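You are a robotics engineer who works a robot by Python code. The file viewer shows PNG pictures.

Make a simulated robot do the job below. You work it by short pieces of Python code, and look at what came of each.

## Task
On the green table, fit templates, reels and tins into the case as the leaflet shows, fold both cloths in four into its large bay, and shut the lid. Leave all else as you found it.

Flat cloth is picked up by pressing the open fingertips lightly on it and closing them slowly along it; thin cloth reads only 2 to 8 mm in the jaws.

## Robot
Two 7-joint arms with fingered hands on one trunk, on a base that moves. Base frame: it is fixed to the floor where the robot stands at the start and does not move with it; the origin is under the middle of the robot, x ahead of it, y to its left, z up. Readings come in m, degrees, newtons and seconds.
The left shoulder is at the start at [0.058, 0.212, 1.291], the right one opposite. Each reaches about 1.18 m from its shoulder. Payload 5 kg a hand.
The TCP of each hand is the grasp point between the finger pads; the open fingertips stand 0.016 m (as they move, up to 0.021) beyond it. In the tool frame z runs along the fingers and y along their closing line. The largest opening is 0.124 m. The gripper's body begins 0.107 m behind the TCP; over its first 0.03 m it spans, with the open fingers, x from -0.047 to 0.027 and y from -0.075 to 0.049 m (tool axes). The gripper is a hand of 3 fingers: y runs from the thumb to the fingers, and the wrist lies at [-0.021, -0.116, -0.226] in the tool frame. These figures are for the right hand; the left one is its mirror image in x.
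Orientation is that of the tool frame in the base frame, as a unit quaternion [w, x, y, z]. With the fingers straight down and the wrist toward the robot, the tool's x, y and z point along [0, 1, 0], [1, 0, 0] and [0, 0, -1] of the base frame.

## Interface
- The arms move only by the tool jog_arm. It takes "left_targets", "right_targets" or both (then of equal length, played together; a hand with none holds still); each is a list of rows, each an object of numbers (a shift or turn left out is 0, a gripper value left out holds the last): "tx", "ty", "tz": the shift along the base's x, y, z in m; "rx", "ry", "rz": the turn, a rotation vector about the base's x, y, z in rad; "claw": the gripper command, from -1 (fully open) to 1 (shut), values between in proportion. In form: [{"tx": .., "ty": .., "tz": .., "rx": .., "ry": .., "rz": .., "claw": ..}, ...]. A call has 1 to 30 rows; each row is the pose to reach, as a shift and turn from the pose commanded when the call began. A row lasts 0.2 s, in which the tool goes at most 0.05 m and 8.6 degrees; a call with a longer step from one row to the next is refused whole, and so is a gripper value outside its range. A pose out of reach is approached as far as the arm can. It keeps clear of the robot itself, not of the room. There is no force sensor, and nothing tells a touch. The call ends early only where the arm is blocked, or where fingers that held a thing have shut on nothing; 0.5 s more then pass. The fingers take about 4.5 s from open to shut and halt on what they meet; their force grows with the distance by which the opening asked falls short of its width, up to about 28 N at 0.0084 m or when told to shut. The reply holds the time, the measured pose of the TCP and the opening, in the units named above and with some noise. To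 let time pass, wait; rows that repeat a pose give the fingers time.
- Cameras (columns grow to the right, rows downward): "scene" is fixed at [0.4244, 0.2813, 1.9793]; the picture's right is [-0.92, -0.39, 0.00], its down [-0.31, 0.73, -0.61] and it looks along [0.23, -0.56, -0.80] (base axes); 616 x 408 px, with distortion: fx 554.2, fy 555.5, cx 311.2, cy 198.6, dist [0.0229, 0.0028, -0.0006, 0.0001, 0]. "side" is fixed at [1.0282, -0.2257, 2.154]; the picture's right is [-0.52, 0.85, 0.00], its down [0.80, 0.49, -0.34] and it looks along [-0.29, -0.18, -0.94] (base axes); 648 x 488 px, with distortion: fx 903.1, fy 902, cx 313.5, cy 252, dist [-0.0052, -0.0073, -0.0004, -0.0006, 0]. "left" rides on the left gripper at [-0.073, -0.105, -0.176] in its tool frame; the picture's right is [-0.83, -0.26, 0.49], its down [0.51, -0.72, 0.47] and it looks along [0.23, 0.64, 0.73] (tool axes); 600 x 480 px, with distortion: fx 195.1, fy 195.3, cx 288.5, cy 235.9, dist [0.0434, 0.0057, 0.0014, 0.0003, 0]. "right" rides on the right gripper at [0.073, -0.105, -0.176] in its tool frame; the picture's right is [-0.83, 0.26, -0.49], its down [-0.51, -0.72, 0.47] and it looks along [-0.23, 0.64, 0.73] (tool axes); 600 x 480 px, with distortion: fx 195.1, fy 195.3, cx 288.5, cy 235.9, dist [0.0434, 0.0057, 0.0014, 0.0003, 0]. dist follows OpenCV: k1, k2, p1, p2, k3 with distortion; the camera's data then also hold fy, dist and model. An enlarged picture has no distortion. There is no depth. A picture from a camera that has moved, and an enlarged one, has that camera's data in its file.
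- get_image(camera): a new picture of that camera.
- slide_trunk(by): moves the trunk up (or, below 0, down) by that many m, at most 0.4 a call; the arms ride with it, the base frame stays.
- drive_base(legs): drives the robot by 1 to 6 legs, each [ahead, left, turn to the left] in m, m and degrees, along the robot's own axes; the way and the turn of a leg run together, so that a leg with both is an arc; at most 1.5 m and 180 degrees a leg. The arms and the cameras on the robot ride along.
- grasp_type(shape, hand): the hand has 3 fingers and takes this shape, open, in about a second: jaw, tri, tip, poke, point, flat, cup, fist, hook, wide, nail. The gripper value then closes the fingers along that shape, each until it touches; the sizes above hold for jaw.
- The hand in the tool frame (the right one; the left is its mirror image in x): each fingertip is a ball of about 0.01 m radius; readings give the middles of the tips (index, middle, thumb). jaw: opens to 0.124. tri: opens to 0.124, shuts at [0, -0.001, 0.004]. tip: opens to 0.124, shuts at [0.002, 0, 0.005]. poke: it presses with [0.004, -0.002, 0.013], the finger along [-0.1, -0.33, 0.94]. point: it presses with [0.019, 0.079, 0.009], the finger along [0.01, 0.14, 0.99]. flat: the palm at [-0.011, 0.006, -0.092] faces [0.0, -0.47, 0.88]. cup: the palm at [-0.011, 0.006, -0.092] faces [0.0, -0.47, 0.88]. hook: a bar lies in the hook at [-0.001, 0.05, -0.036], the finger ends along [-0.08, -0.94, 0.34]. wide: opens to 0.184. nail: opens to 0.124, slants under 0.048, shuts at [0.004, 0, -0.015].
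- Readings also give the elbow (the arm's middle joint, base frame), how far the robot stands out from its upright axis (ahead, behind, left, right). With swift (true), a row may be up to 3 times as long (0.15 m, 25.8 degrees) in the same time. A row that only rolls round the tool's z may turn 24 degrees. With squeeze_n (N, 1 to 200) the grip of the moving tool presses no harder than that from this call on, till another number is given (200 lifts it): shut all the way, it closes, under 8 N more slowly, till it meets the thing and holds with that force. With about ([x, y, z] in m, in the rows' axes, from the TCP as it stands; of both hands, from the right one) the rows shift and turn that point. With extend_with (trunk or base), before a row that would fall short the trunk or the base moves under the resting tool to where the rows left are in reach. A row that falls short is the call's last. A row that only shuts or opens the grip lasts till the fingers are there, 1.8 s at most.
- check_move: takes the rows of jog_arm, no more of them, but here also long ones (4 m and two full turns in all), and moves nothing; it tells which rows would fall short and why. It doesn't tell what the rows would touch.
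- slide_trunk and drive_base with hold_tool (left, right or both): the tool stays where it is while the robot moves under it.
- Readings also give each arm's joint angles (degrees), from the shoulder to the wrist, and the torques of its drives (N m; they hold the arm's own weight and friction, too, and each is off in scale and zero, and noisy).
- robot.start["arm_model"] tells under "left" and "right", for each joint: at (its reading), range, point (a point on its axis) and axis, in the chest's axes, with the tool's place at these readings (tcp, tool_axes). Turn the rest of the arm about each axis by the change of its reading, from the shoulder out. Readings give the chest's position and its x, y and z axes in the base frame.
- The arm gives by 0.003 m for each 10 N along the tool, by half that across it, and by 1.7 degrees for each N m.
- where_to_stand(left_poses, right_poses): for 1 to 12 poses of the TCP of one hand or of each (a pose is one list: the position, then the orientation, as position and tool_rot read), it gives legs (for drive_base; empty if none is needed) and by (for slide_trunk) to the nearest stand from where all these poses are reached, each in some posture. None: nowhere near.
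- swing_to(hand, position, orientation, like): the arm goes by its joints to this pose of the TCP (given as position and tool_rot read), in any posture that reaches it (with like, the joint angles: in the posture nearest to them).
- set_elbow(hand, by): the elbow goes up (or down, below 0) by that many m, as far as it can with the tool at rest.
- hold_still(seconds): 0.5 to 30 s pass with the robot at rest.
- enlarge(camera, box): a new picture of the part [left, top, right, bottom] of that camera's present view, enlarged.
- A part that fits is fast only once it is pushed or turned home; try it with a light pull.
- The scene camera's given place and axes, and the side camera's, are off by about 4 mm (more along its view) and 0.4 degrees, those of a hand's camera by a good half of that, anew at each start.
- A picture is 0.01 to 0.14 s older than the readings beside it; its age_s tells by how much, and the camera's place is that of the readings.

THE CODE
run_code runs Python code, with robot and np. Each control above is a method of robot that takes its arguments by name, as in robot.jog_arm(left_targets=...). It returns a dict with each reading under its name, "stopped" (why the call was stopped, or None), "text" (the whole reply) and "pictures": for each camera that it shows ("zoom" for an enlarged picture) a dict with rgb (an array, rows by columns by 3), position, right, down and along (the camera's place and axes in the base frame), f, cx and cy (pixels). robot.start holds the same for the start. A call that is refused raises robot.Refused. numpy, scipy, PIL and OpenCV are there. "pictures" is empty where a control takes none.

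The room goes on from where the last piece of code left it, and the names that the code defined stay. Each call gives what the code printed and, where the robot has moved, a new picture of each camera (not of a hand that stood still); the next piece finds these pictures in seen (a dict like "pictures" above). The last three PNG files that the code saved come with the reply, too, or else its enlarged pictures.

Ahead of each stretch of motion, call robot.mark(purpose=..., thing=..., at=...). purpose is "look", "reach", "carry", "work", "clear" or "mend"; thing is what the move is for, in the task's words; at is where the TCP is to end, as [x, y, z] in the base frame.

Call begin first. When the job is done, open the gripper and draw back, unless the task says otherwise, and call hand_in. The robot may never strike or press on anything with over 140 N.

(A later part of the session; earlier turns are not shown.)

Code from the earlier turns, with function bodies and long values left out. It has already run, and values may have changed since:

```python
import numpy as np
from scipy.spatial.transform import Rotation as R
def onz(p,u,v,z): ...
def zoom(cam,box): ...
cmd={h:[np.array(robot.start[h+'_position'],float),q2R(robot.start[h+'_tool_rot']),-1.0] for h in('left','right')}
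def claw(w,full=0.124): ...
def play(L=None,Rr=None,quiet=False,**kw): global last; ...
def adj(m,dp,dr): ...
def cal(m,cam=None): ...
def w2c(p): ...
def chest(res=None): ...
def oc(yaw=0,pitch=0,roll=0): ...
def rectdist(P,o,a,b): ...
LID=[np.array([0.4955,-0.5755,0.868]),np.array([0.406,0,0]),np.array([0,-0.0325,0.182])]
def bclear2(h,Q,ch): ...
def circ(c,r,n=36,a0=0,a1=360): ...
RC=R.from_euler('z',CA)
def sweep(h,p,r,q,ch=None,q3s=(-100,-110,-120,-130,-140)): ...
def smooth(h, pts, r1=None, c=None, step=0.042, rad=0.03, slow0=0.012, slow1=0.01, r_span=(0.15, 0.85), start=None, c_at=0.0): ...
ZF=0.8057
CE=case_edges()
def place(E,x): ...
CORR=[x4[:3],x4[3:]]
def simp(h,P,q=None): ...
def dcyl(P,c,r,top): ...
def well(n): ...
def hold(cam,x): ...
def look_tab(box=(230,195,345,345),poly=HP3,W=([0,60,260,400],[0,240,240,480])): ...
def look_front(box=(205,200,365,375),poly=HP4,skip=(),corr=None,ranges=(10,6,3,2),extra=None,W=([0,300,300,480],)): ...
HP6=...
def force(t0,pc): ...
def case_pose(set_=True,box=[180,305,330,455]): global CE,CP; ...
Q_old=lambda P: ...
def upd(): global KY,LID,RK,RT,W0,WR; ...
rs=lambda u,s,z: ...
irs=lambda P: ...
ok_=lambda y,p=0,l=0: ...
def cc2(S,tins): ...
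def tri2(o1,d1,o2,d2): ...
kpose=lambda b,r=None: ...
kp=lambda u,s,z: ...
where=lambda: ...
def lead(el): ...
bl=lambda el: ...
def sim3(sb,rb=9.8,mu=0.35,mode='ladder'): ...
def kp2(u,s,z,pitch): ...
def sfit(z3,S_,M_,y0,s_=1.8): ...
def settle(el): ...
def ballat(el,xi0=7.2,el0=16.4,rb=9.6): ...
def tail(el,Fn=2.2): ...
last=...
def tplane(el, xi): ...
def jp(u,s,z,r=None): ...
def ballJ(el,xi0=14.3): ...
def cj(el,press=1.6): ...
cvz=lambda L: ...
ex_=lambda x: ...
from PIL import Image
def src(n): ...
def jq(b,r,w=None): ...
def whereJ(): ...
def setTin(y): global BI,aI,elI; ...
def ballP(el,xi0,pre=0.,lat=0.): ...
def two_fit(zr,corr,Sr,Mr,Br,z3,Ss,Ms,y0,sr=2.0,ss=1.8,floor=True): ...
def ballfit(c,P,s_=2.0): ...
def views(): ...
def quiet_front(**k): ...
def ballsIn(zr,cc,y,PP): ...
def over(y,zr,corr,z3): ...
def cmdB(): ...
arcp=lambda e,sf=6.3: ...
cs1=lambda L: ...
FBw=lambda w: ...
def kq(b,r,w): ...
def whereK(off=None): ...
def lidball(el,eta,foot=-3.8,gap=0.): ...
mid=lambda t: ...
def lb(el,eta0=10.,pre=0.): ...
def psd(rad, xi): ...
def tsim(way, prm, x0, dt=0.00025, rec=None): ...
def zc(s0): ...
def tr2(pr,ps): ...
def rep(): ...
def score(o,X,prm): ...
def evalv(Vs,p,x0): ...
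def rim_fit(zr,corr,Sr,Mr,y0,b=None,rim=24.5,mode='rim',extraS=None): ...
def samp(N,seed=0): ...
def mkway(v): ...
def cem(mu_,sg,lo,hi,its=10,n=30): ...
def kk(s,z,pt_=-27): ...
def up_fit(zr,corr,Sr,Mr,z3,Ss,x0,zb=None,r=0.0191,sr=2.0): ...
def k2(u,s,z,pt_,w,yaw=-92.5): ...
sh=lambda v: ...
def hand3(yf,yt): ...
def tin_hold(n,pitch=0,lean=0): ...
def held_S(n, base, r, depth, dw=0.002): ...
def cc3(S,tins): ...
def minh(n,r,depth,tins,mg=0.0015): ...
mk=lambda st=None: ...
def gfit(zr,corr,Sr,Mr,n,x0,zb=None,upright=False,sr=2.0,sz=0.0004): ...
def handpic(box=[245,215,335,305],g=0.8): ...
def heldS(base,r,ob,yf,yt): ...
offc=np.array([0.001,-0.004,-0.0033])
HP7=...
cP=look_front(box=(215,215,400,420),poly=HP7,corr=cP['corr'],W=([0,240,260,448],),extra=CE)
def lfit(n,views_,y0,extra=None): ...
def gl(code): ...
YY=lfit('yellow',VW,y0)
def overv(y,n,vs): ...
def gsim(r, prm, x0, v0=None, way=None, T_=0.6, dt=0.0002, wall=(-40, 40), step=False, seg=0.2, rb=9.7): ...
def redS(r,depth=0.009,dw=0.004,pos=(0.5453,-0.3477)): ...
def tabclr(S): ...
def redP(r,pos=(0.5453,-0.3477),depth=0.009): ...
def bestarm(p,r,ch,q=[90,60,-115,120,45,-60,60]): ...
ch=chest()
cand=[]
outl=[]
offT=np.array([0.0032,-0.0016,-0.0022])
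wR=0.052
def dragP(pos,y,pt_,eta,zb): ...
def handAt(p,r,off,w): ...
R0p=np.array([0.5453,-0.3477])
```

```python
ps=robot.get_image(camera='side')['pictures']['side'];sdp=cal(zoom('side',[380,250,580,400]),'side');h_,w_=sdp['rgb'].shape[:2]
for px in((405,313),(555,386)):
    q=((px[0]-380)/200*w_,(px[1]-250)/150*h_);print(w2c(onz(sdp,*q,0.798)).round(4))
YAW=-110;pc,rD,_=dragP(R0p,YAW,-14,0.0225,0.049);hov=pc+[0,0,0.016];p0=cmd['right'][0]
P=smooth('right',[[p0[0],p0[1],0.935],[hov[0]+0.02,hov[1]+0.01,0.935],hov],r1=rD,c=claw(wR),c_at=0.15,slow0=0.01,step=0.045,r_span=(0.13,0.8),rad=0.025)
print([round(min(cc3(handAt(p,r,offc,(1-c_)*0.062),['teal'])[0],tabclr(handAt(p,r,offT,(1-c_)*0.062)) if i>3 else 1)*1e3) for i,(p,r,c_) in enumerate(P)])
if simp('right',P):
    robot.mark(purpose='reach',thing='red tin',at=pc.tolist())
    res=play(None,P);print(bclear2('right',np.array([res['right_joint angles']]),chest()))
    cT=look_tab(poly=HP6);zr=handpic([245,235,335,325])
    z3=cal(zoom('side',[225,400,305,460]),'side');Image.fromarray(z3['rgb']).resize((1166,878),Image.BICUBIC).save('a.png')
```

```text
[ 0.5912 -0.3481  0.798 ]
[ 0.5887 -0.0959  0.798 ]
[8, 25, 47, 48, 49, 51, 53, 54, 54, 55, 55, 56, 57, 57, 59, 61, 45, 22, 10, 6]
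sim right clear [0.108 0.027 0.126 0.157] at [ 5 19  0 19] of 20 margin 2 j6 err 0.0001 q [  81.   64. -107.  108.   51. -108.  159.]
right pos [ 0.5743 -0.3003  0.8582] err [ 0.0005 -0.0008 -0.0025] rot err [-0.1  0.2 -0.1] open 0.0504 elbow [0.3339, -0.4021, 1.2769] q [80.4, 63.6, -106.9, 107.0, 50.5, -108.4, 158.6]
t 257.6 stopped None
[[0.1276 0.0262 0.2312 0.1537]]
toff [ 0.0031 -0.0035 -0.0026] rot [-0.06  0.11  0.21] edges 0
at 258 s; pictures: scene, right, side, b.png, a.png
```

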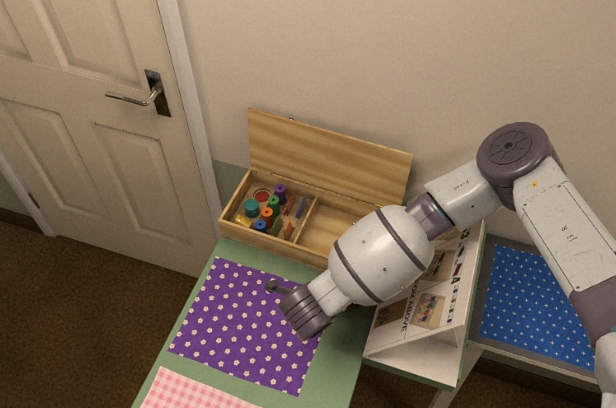

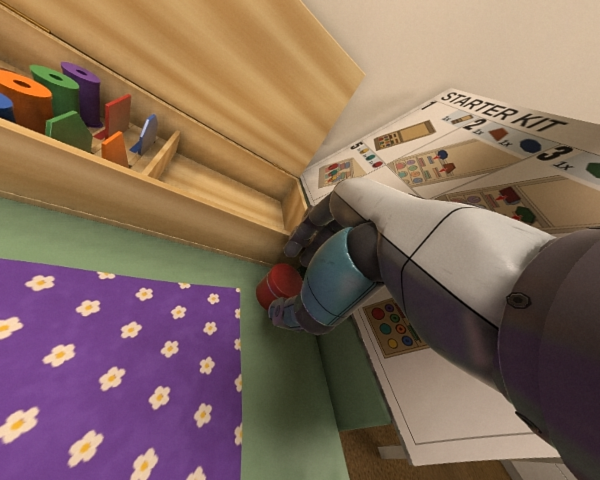

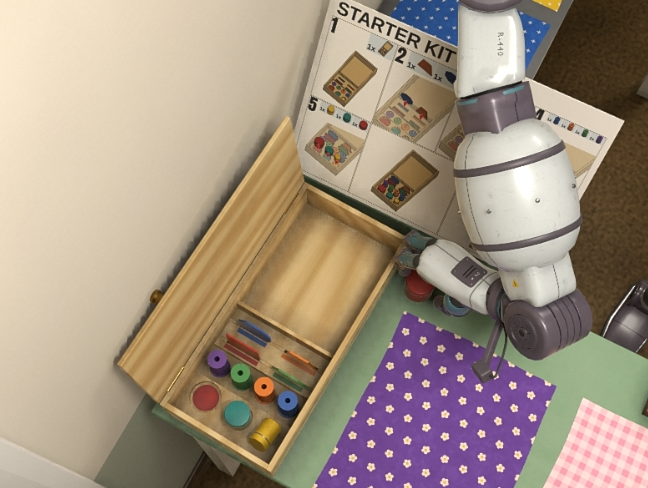

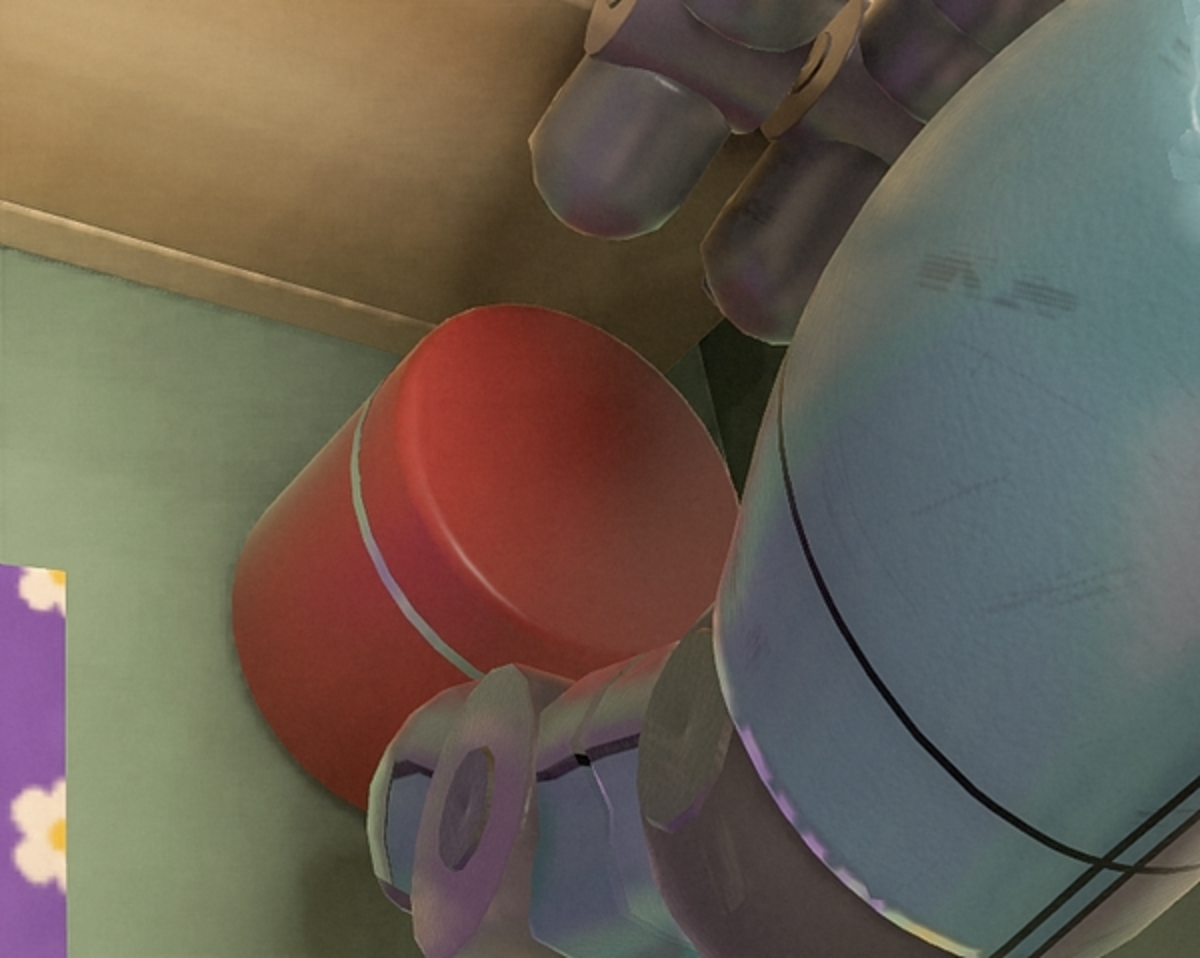

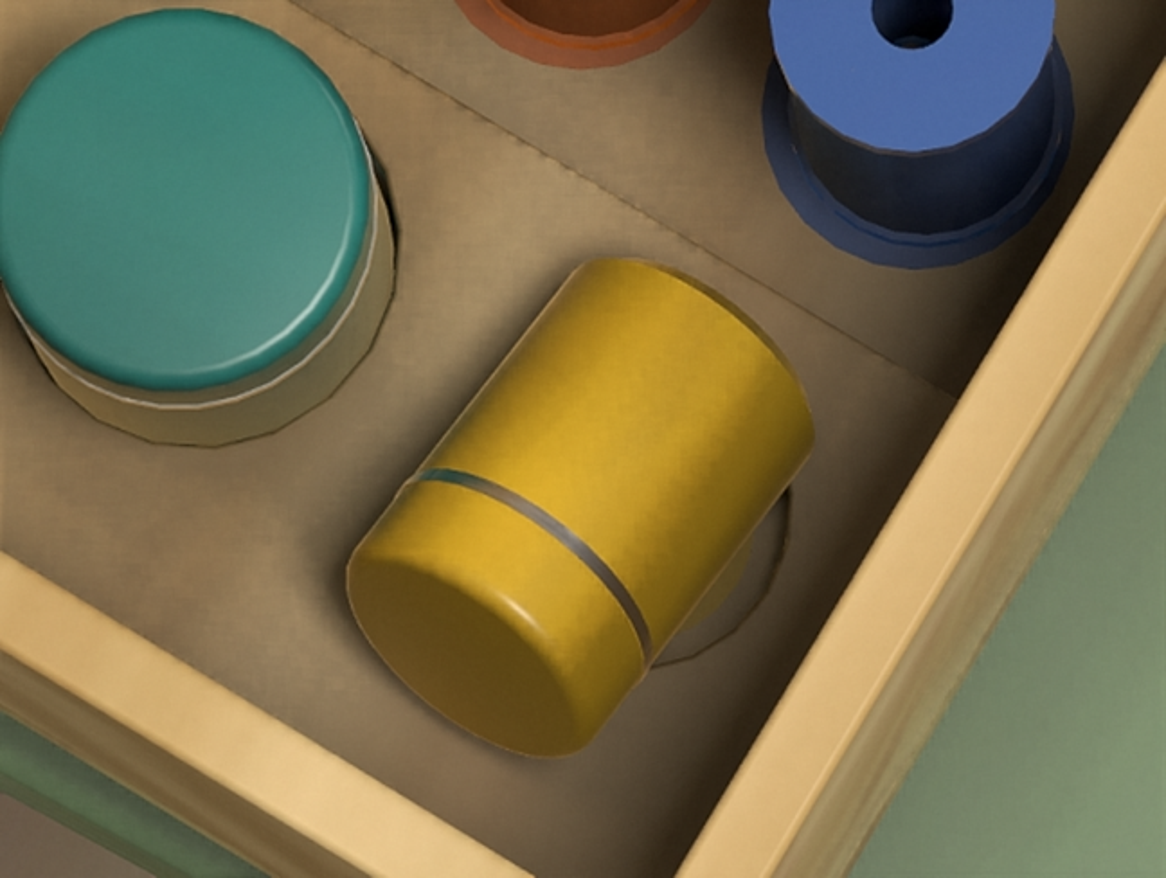

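```python
Sy=[(585,265),(520,345),(440,445),(380,517),(352,560),(347,590),(375,655),(440,715),(520,754),(570,753),(620,703),(700,598),(780,492),(812,450)];My=[(420,478),(450,474),(500,492),(560,530),(610,580),(642,635)]
zy=z3;YY=lfit('yellow',[(zy,Sy,My,[(620,259),(700,290),(770,345),(808,405)],1.8)],YY,extra=lambda x:[(min(place(circ((0,0,0.003),0.0151,72),x)[:,2].min(),place(circ((0,0,0),0.0128,72),x)[:,2].min())-ZF)/0.0003])
Sr=[(233,590),(245,545),(280,495),(340,430),(410,355),(445,322),(490,305),(550,310),(620,342),(690,408),(735,485),(240,660),(280,735),(340,797)];Mr=[(362,420),(354,470),(366,535),(400,597),(440,645),(472,672)]
XR=gfit(zr,CORR,Sr,Mr,'red',np.r_[R0p,0.7975,0.001,0.001],zb=0.7975,upright=True)
offT=cT['toff'].copy();R0p=XR[:2].copy();err=np.array(last['right_position'])-cmd['right'][0];print(err)
pc,rD,_=dragP(R0p,YAW,-14,0.0222,0.049);print('wall',tabclr(handAt(pc,rD,offT,wR)),pc-cmd['right'][0])
pc=pc-err*[0.6,0.6,0.8];dv=RC.apply([0.0135,0.0415,0]);cw_=claw(wR)
P=[[pc+[0,0,0.008],rD,cw_],[pc+[0,0,0.002],rD,cw_],[pc+dv*0.06,rD,cw_]]+[[pc+dv*t+[0,0,z],rD,cw_] for t,z in((0.2,-0.0005),(0.4,-0.001),(0.6,-0.001),(0.8,-0.001),(0.94,-0.001),(1.0,-0.001))]
if simp('right',P):
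    t0=np.array(last['right_joint torques'])
    robot.mark(purpose='carry',thing='red tin',at=P[-1][0].tolist())
    res=play(None,P);print(res['right_fingertips']);force(t0,np.array(res['right_position']))
    cT=look_tab(poly=HP6);zr=handpic([245,215,335,305])
```

```text
centre [ 3.  -3.  20.4] base [-16.8  -1.6  13.5] az(case),el [-4.  19.1] rms 2.4
   base lowest [-12.6  -1.5   1.4] highest [-21.   -1.7  25.6]
   chamfer lowest [-9.  -1.7  0.2] highest [-19.   -1.9  28.7]
   lid lowest [26.6 -4.2 13.2] highest [17.1 -4.4 40.6]
base [ 0.5445 -0.3482  0.7973] top leans (u,v) deg [0. 0.] rms 0.57
[ 0.0005 -0.0008 -0.0025]
wall 0.003308211158635008 [-0.0006  0.0017 -0.0156]
sim right clear [0.128 0.023 0.232 0.142] at [0 1 1 8] of 9 margin 5 j6 err 0.0001 q [  79.   59. -106.  106.   52. -110.  162.]
right pos [ 0.5845 -0.2552  0.845 ] err [ 0.0008 -0.0002 -0.0011] rot err [-0.4  0.2 -0.1] open 0.0522 elbow [0.3651, -0.3801, 1.2589] q [79.5, 58.6, -106.5, 106.0, 52.5, -110.3, 162.5]
t 259.8 stopped None
[[0.0092, 0.035, 0.0052], [-0.0155, 0.0352, 0.0046], [-0.0004, -0.0372, 0.0033]]
force on hand (u,v,z) [-0.6 -1.1  0.6] res [ 1.1 -0.4 -0.7 -0.5  0.2  0.  -0.1]
toff [ 0.0037 -0.0032 -0.0024] rot [-0.11  0.1   0.24] edges 0
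at 260 s; pictures: scene, right, side, b.png
```

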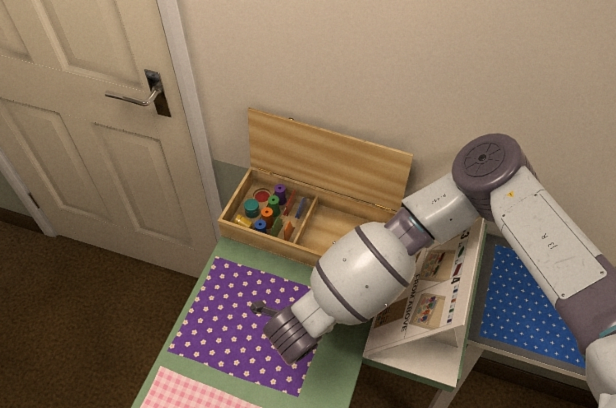

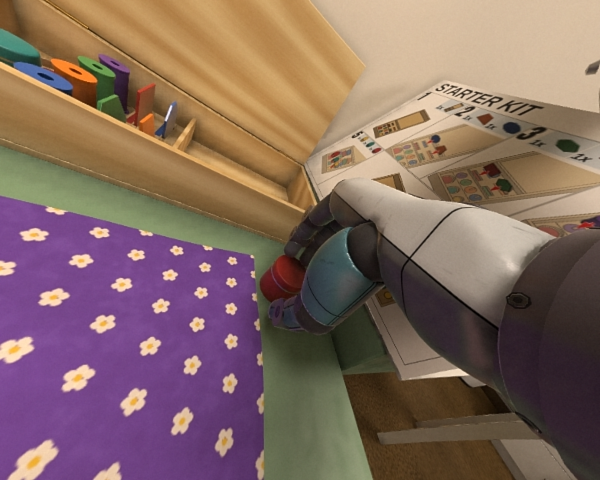

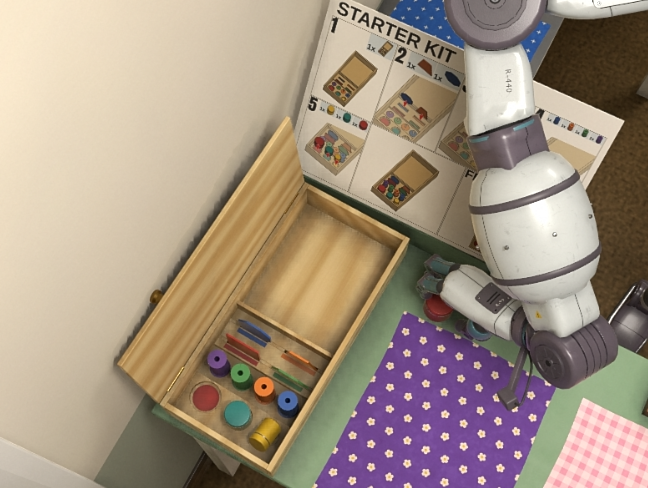

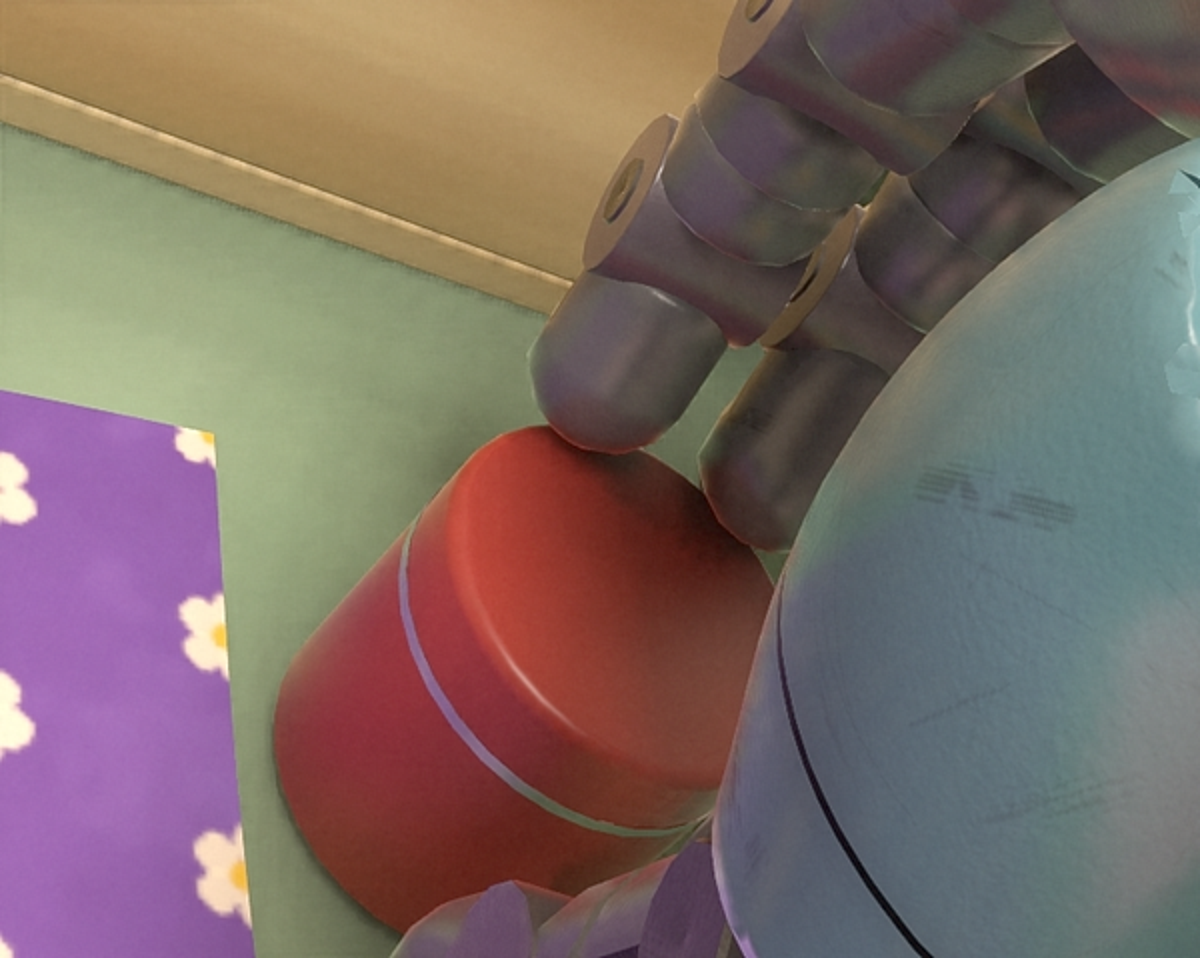

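```python
Sr=[(274,730),(283,680),(315,632),(380,560),(460,470),(495,438),(540,426),(665,462),(765,565),(283,790),(320,858),(380,922)];Mr=[(411,535),(403,590),(418,660),(460,730),(520,787),(590,824),(660,833)]
XR=gfit(zr,CORR,Sr,Mr,'red',np.r_[0.558,-0.307,0.7975,0.001,0.001],zb=0.7975,upright=True)
offT=cT['toff'].copy();rG=oc(YAW,0,0);err=np.array([0.0003,-0.0006,-0.002])
pg=redP(rG,pos=XR[:2],depth=0.0092)-offT-err
P=[dragP(XR[:2],YAW,-12,0.0255,0.0545),dragP(XR[:2],YAW,-9,0.032,0.051),dragP(XR[:2],YAW,-5,0.0355,0.043),[pg+[0,0,0.002],oc(YAW,-1,0),claw(wR)],[pg,rG,claw(wR)]]
for p_,r,_ in P:
    S=handAt(p_+err,r,offT,wR);d=dcyl(S[:,:3],XR,0.0231,0.7975+0.042)-S[:,3];print(round(tabclr(S)*1e3),(d[[0,10,20]]*1e3).round(1),(S[[0,10,20],2]-0.7975).round(4))
if simp('right',P):
    robot.mark(purpose='reach',thing='red tin',at=pg.tolist())
    res=play(None,P);print(np.array(res['right_position'])-(pg+err),bclear2('right',np.array([res['right_joint angles']]),chest()))
    cT=look_tab(poly=HP6);zr=handpic([245,215,335,305])
```

```text
base [ 0.5595 -0.3069  0.7975] top leans (u,v) deg [0.1 0. ] rms 0.53
27 [13.3  2.9  2.4] [0.0379 0.0531 0.0528]
27 [7.5 4.4 3.9] [0.0383 0.0495 0.0492]
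20 [4.6 5.6 5.2] [0.0355 0.0415 0.0412]
15 [5.2 4.5 5.1] [0.0341 0.0349 0.0346]
14 [5.3 4.4 5. ] [0.0328 0.0323 0.032 ]
sim right clear [0.116 0.02  0.234 0.153] at [4 4 4 0] of 5 margin 6 j6 err 0.0000 q [  79.   67. -104.  109.   55.  -96.  158.]
right pos [ 0.58   -0.2681  0.8364] err [ 0.0001 -0.0005 -0.0023] rot err [-0.2  0.1 -0. ] open 0.0518 elbow [0.3128, -0.414, 1.281] q [79.4, 66.5, -104.5, 108.6, 54.6, -96.1, 157.7]
t 261.3 stopped None
[-0.0002  0.0001 -0.0003] [[0.1174 0.0206 0.2342 0.1656]]
toff [ 0.0031 -0.0034 -0.0025] rot [-0.18  0.02  0.25] edges 0
at 261 s; pictures: scene, right, side, b.png
```

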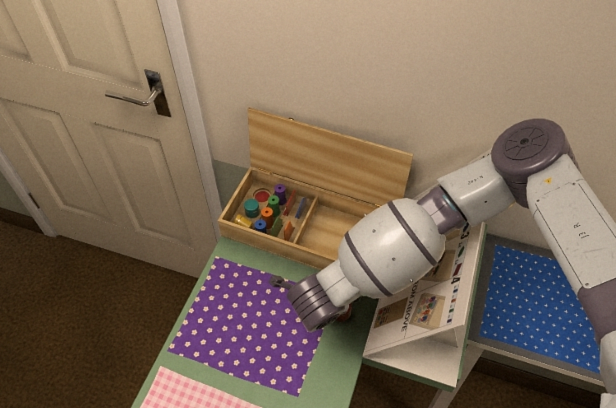

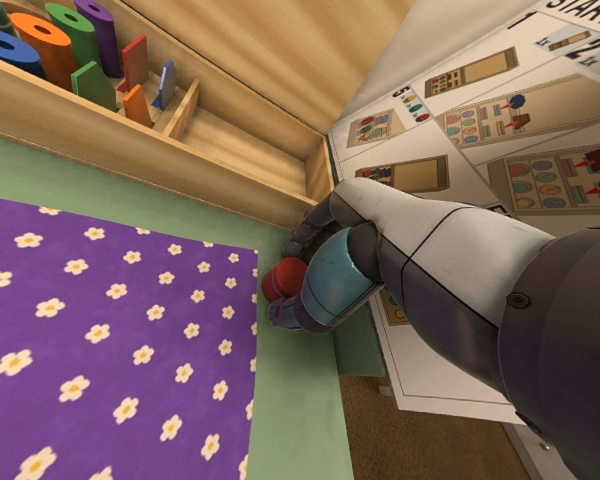

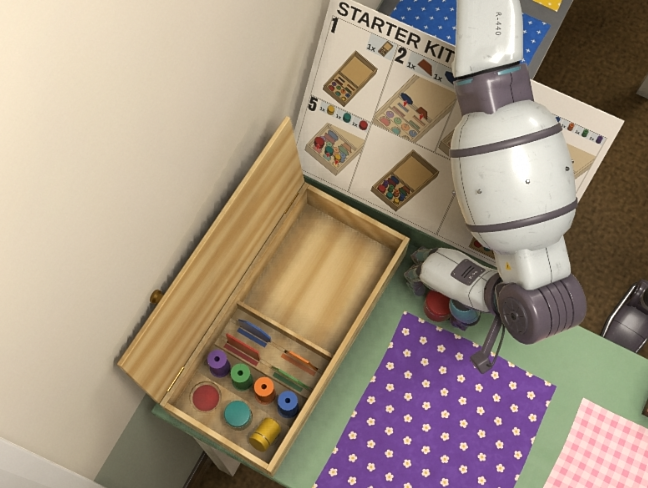

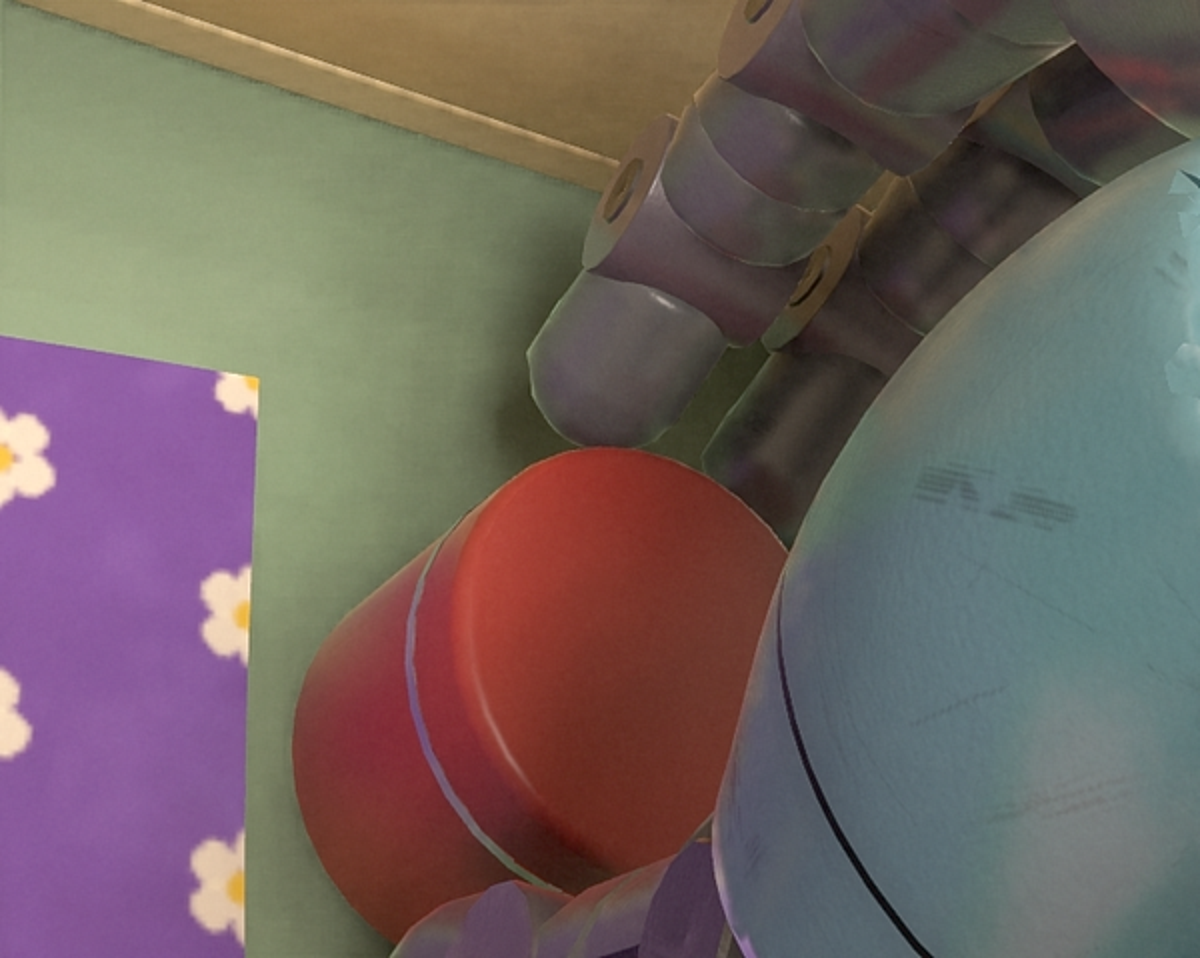

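```python
p1=cmd['right'][0]
res=play(None,[[p1,rG,1.0]],squeeze_n=8);print(res['right_fingertips'])
if res['right_opening']>0.044: res=play(None,[[p1,rG,1.0]]);print(res['right_fingertips'])
cT=look_tab(poly=HP6);zr=handpic()
```

```text
right pos [ 0.5801 -0.268   0.8363] err [ 0.0002 -0.0004 -0.0024] rot err [-0.2  0.1 -0. ] open 0.0388 elbow [0.3128, -0.414, 1.281] q [79.4, 66.5, -104.5, 108.6, 54.6, -96.1, 157.7]
t 262.7 stopped None
[[0.0093, 0.0282, 0.0051], [-0.0166, 0.0272, 0.0048], [-0.0005, -0.0298, 0.0034]]
toff [ 0.0032 -0.0034 -0.0025] rot [-0.17  0.02  0.25] edges 0
at 263 s; pictures: scene, right, side, b.png
```

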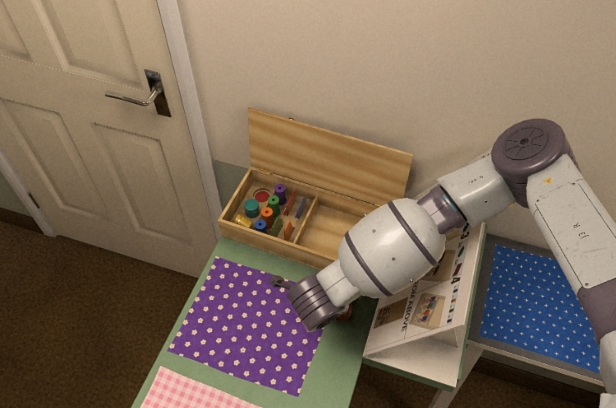

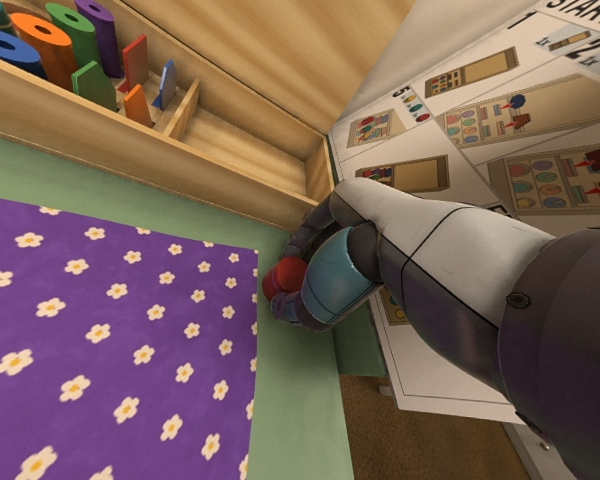

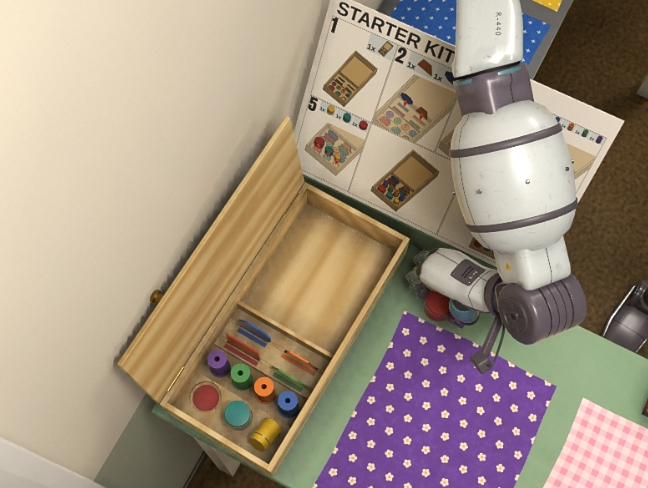

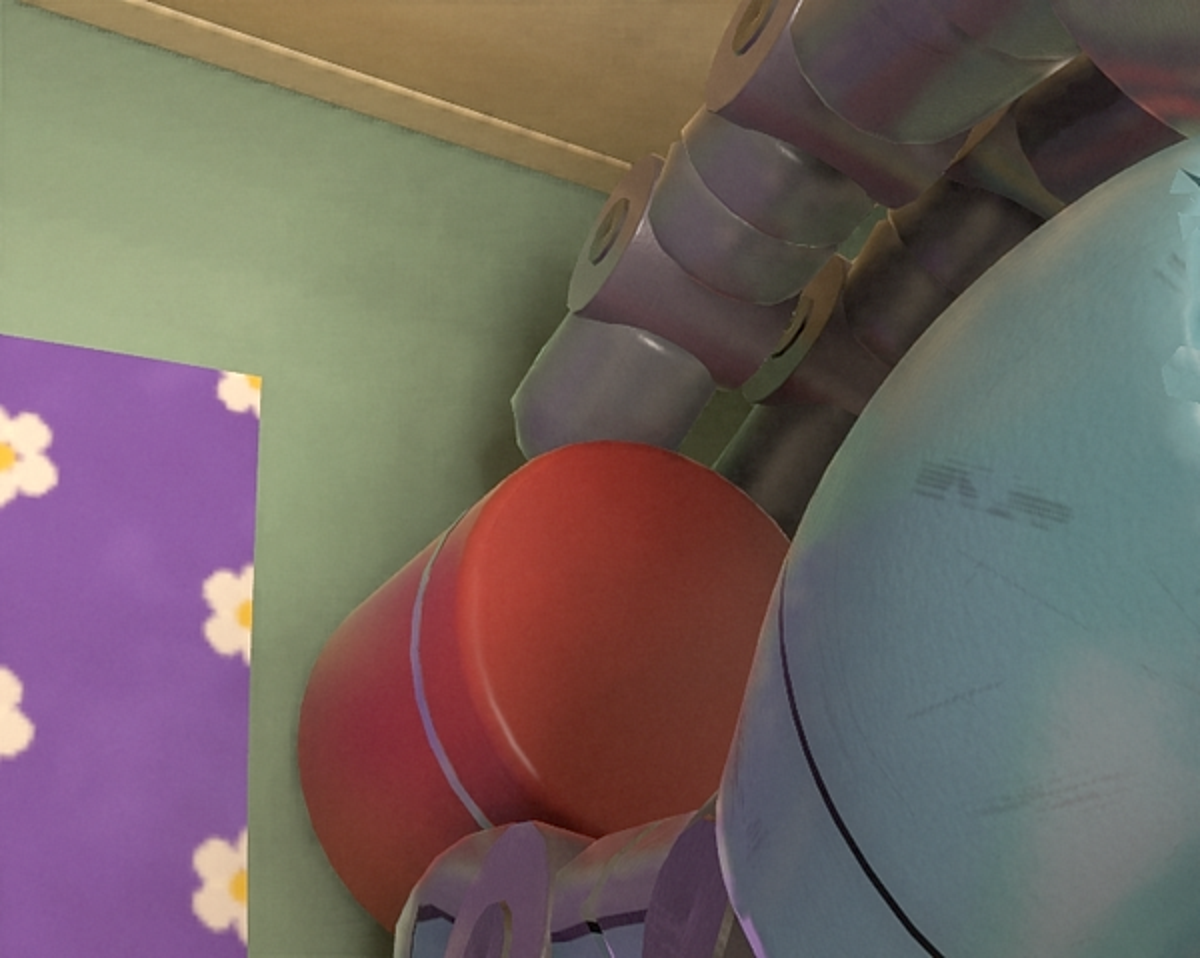

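```python
Sr=[(299,740),(306,685),(330,635),(390,578),(480,500),(540,455),(605,440),(670,450),(730,482),(780,528),(306,800),(335,865),(380,920)];Mr=[(432,565),(417,630),(420,700),(440,762),(465,800),(485,822)]
XR=gfit(zr,CORR,Sr,Mr,'red',XR,zb=0.7975)
pt,rt=cT['tool'];obR=rt.inv().apply(RC.apply(XR[:3])-pt);print(obR,rt.inv().apply(RC.apply(R.from_rotvec(XR[3:]).apply([0,0,1]))))
HR=hold(adj(zr,*CORR),XR)
offc=np.array([0.0003,-0.004,-0.0033])
for y in(5,0,-4,-8,-12,-16):
    r=ok_(y);S=heldS(well('red')+[0,0,0.038],r,obR,0.034,-0.036);dl=rectdist(S[:,:3],*LID)-S[:,3]
    tg=RC.apply(well('red')+[0,0,0.038])-r.apply(obR)-offc
    o_=sweep('right',tg,r,[90,59,-110,69,64,-32,50],q3s=(-110,))[0]
    print(y,[(zb,int(round(m*1e4))/10,k) for zb in(35,37,39) for m,k in[cc3(heldS(well('red')+[0,0,zb*1e-3],r,obR,0.034,-0.036),['teal'])]],'lid',dl.min().round(4),dl.argmin(),o_[1].round(3),o_[2].round(0))
```

```text
base [ 0.5586 -0.3073  0.7975] top leans (u,v) deg [0.2 0. ] rms 0.58
[-0.0061  0.0017  0.0364] [ 0.0028  0.0053 -1.    ]
5 [(35, -3.1, 'far'), (37, -1.6, 'far'), (39, 0.1, 'far')] lid 0.0112 32 [0.016 0.077 0.015 0.209] [  87.   55. -110.   40.  137.  -33.  -43.]
0 [(35, -2.3, 'far'), (37, -0.9, 'far'), (39, 0.6, 'far')] lid 0.0139 23 [0.026 0.079 0.021 0.209] [  87.   56. -110.   43.  129.  -30.  -32.]
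-4 [(35, -2.7, 'far'), (37, -1.1, 'far'), (39, 0.5, 'far')] lid 0.0104 23 [0.034 0.081 0.02  0.209] [  88.   57. -110.   45.  122.  -28.  -22.]
-8 [(35, -3.0, 'far'), (37, -1.5, 'far'), (39, 0.3, 'far')] lid 0.007 23 [0.043 0.083 0.019 0.21 ] [  88.   57. -110.   47.  114.  -27.  -11.]
-12 [(35, -3.3, 'far'), (37, -1.6, 'far'), (39, 0.1, 'far')] lid 0.0038 23 [0.046 0.084 0.018 0.21 ] [  88.   58. -110.   49.  106.  -26.   -0.]
-16 [(35, -3.4, 'far'), (37, -1.7, 'far'), (39, 0.0, 'far')] lid 0.0007 23 [0.045 0.085 0.017 0.21 ] [  88.   58. -110.   50.   98.  -27.   10.]
at 263 s; pictures: none, as the robot has not moved
```

```python
rP=ok_(-4);tg=RC.apply(well('red')+[0,0.001,0.052])-rP.apply(obR)-offc;p0=cmd['right'][0]
via=tg+RC.apply([-0.035,0.075,0]);via[2]=0.93
P=smooth('right',[[p0[0],p0[1],0.93],via,[tg[0],tg[1],0.925],tg],r1=rP,slow0=0.008,slow1=0.007,step=0.04,rad=0.022,r_span=(0.2,0.82))
print(len(P),np.array([w2c(p+r.apply(obR)+offc) for p,r,_ in P]).round(3).tolist())
print([round(cc3(handAt(p,r,offc,0.04),['teal'])[0]*1e3) for p,r,_ in P])
if simp('right',P):
    robot.mark(purpose='carry',thing='red tin',at=tg.tolist())
    res=play(None,P);print(res['right_fingertips'],bclear2('right',np.array([res['right_joint angles']]),chest()))
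    zoom('right',[245,235,335,325]);zr=handpic()
    z3=cal(zoom('side',[160,350,260,425]),'side');Image.fromarray(z3['rgb']).resize((1166,878),Image.BICUBIC).save('a.png')
```

```text
24 [[0.556, -0.307, 0.81], [0.556, -0.307, 0.827], [0.556, -0.307, 0.856], [0.568, -0.315, 0.888], [0.6, -0.336, 0.89], [0.621, -0.35, 0.89], [0.637, -0.361, 0.89], [0.651, -0.371, 0.89], [0.664, -0.38, 0.89], [0.676, -0.388, 0.89], [0.688, -0.396, 0.89], [0.7, -0.404, 0.89], [0.712, -0.412, 0.89], [0.724, -0.42, 0.89], [0.737, -0.428, 0.89], [0.751, -0.436, 0.89], [0.766, -0.446, 0.89], [0.784, -0.457, 0.89], [0.809, -0.474, 0.89], [0.831, -0.506, 0.888], [0.845, -0.535, 0.887], [0.852, -0.551, 0.879], [0.853, -0.553, 0.866], [0.853, -0.553, 0.858]]
[23, 33, 46, 61, 52, 47, 45, 44, 45, 45, 46, 46, 46, 44, 44, 44, 47, 49, 49, 49, 35, 18, 15, 14]
sim right clear [0.035 0.026 0.023 0.178] at [23  0 23  0] of 24 margin 12 j6 err 0.0001 q [ 83.  59. -98.  47. 110. -32. -17.]
right pos [ 0.8849 -0.4896  0.8951] err [ 0.0004 -0.0012 -0.0023] rot err [-0.  -0.3 -0.3] open 0.0364 elbow [0.3719, -0.3798, 1.279] q [82.7, 58.8, -96.5, 47.3, 108.7, -31.6, -16.3]
t 268.1 stopped None
[[0.0089, 0.0258, 0.0043], [-0.0154, 0.0279, 0.0046], [0.0009, -0.0305, 0.0043]] [[0.035  0.0646 0.0218 0.2178]]
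at 268 s; pictures: scene, right, side, b.png, a.png
```

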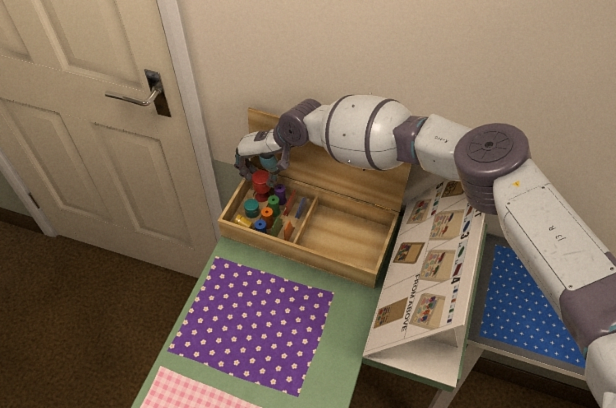

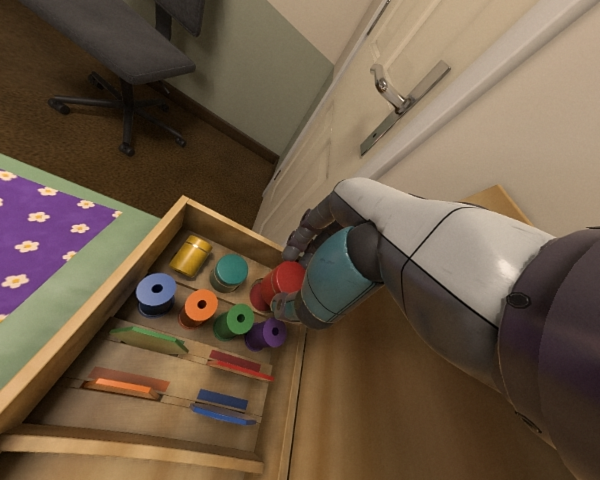

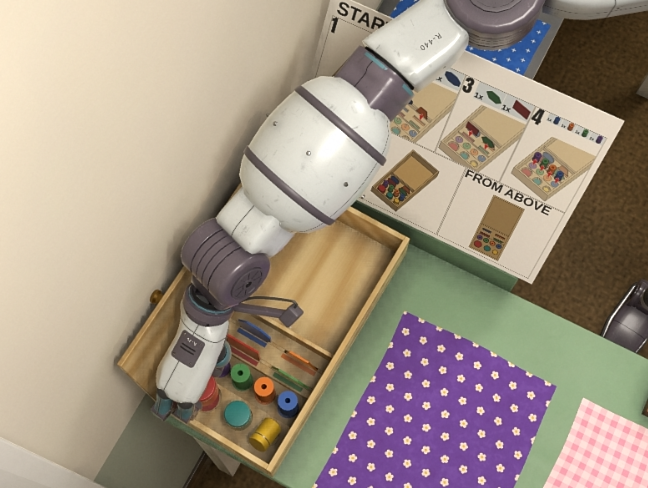

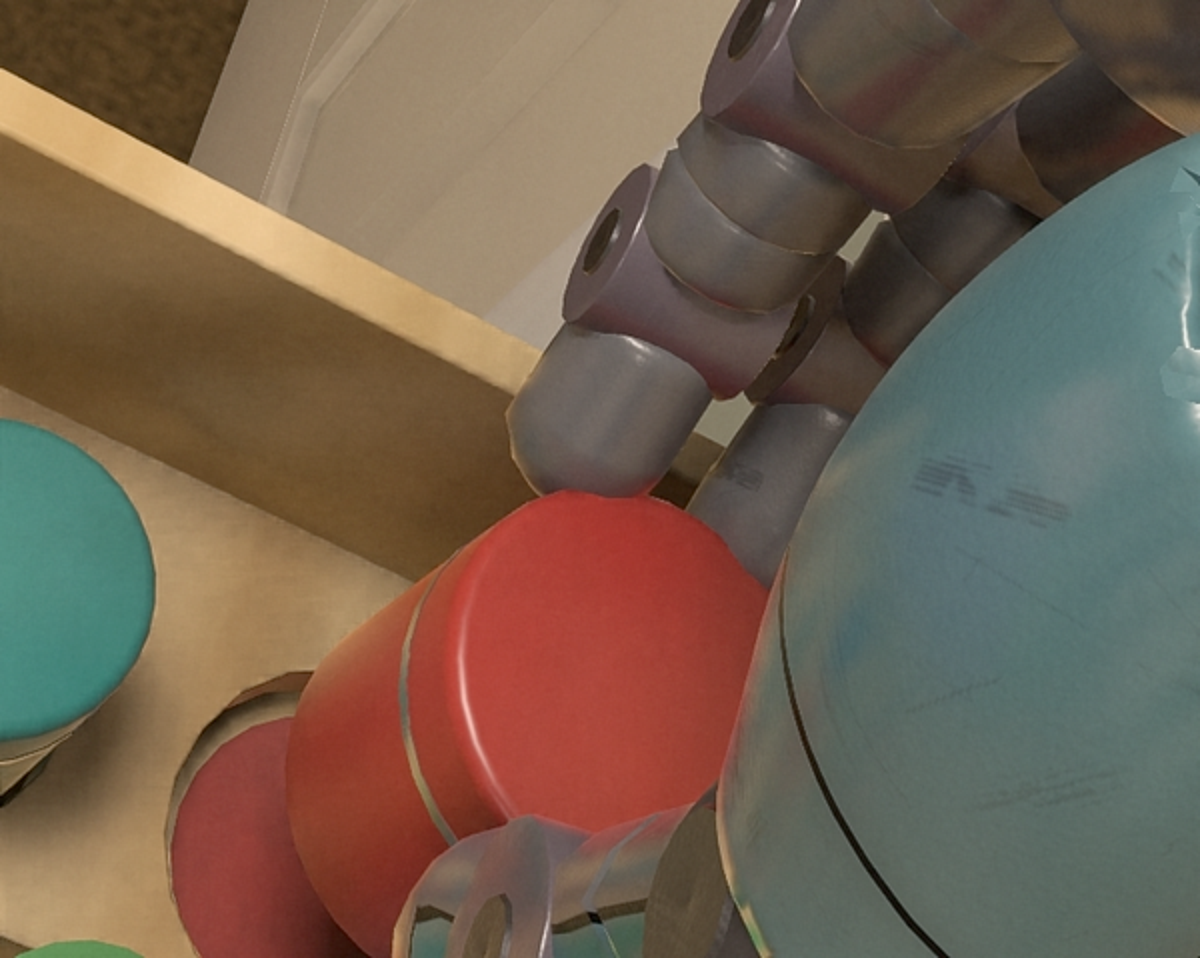

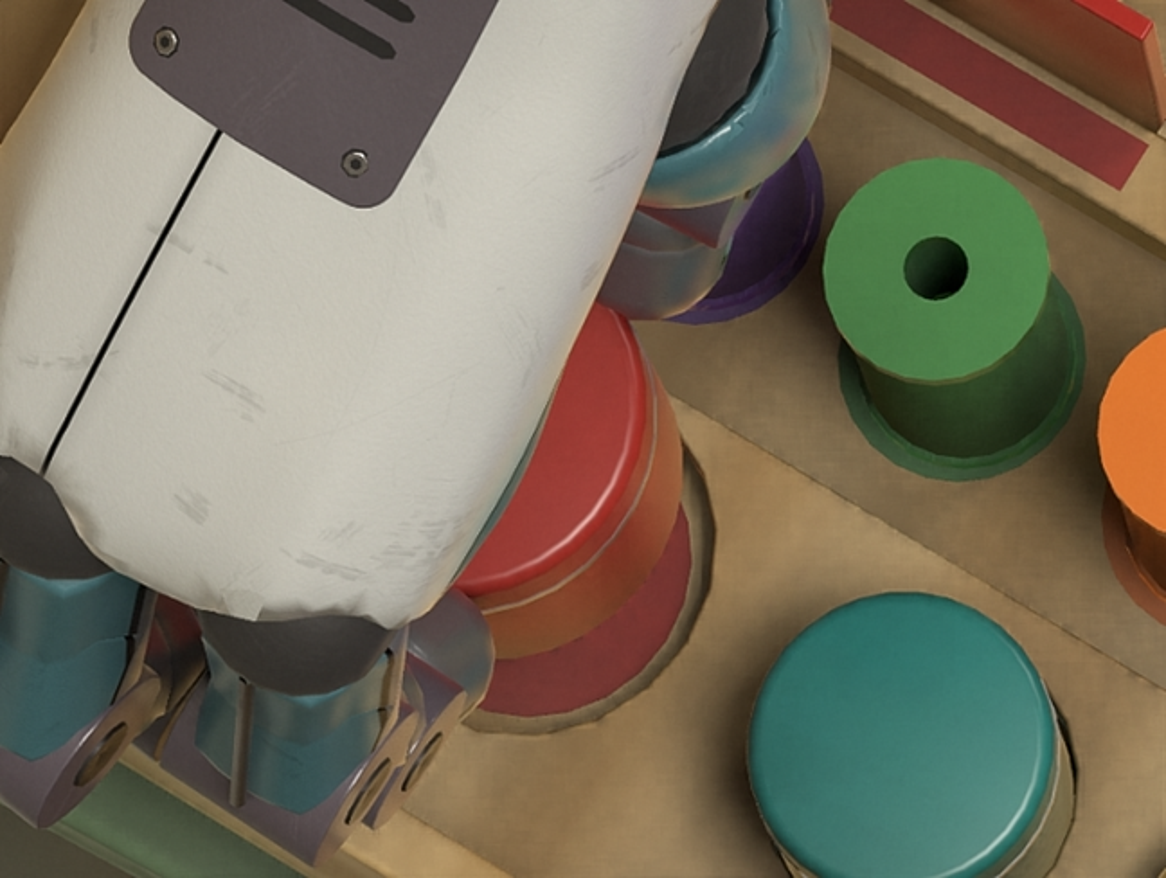

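```python
import time
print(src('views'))
print(HP7, cP['corr'])
cP2=look_front(box=(215,215,400,420),poly=HP7,corr=cP['corr'],W=([0,300,300,480],),extra=CE)
zr=handpic([245,215,335,305])
Image.fromarray(cP2['rgb']).save('a.png')
print(cP2['rgb'].shape, zr['rgb'].shape)
```

```text
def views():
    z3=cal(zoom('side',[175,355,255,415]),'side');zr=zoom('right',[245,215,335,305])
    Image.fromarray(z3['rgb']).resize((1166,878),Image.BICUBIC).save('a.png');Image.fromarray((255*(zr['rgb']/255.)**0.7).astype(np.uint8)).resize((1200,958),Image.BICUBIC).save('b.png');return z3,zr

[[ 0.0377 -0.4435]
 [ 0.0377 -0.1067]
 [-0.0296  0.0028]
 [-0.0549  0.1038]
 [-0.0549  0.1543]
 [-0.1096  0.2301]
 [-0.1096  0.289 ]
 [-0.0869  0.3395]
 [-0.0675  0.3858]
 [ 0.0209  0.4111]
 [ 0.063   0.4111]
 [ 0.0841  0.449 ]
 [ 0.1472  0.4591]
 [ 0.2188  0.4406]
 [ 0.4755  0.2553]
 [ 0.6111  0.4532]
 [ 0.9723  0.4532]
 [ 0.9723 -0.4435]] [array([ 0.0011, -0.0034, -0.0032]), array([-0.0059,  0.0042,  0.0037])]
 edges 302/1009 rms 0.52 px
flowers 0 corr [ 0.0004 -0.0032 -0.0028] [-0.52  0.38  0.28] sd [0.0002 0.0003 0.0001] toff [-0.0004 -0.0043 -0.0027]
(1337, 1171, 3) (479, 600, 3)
at 268 s; pictures: b.png, a.png
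```

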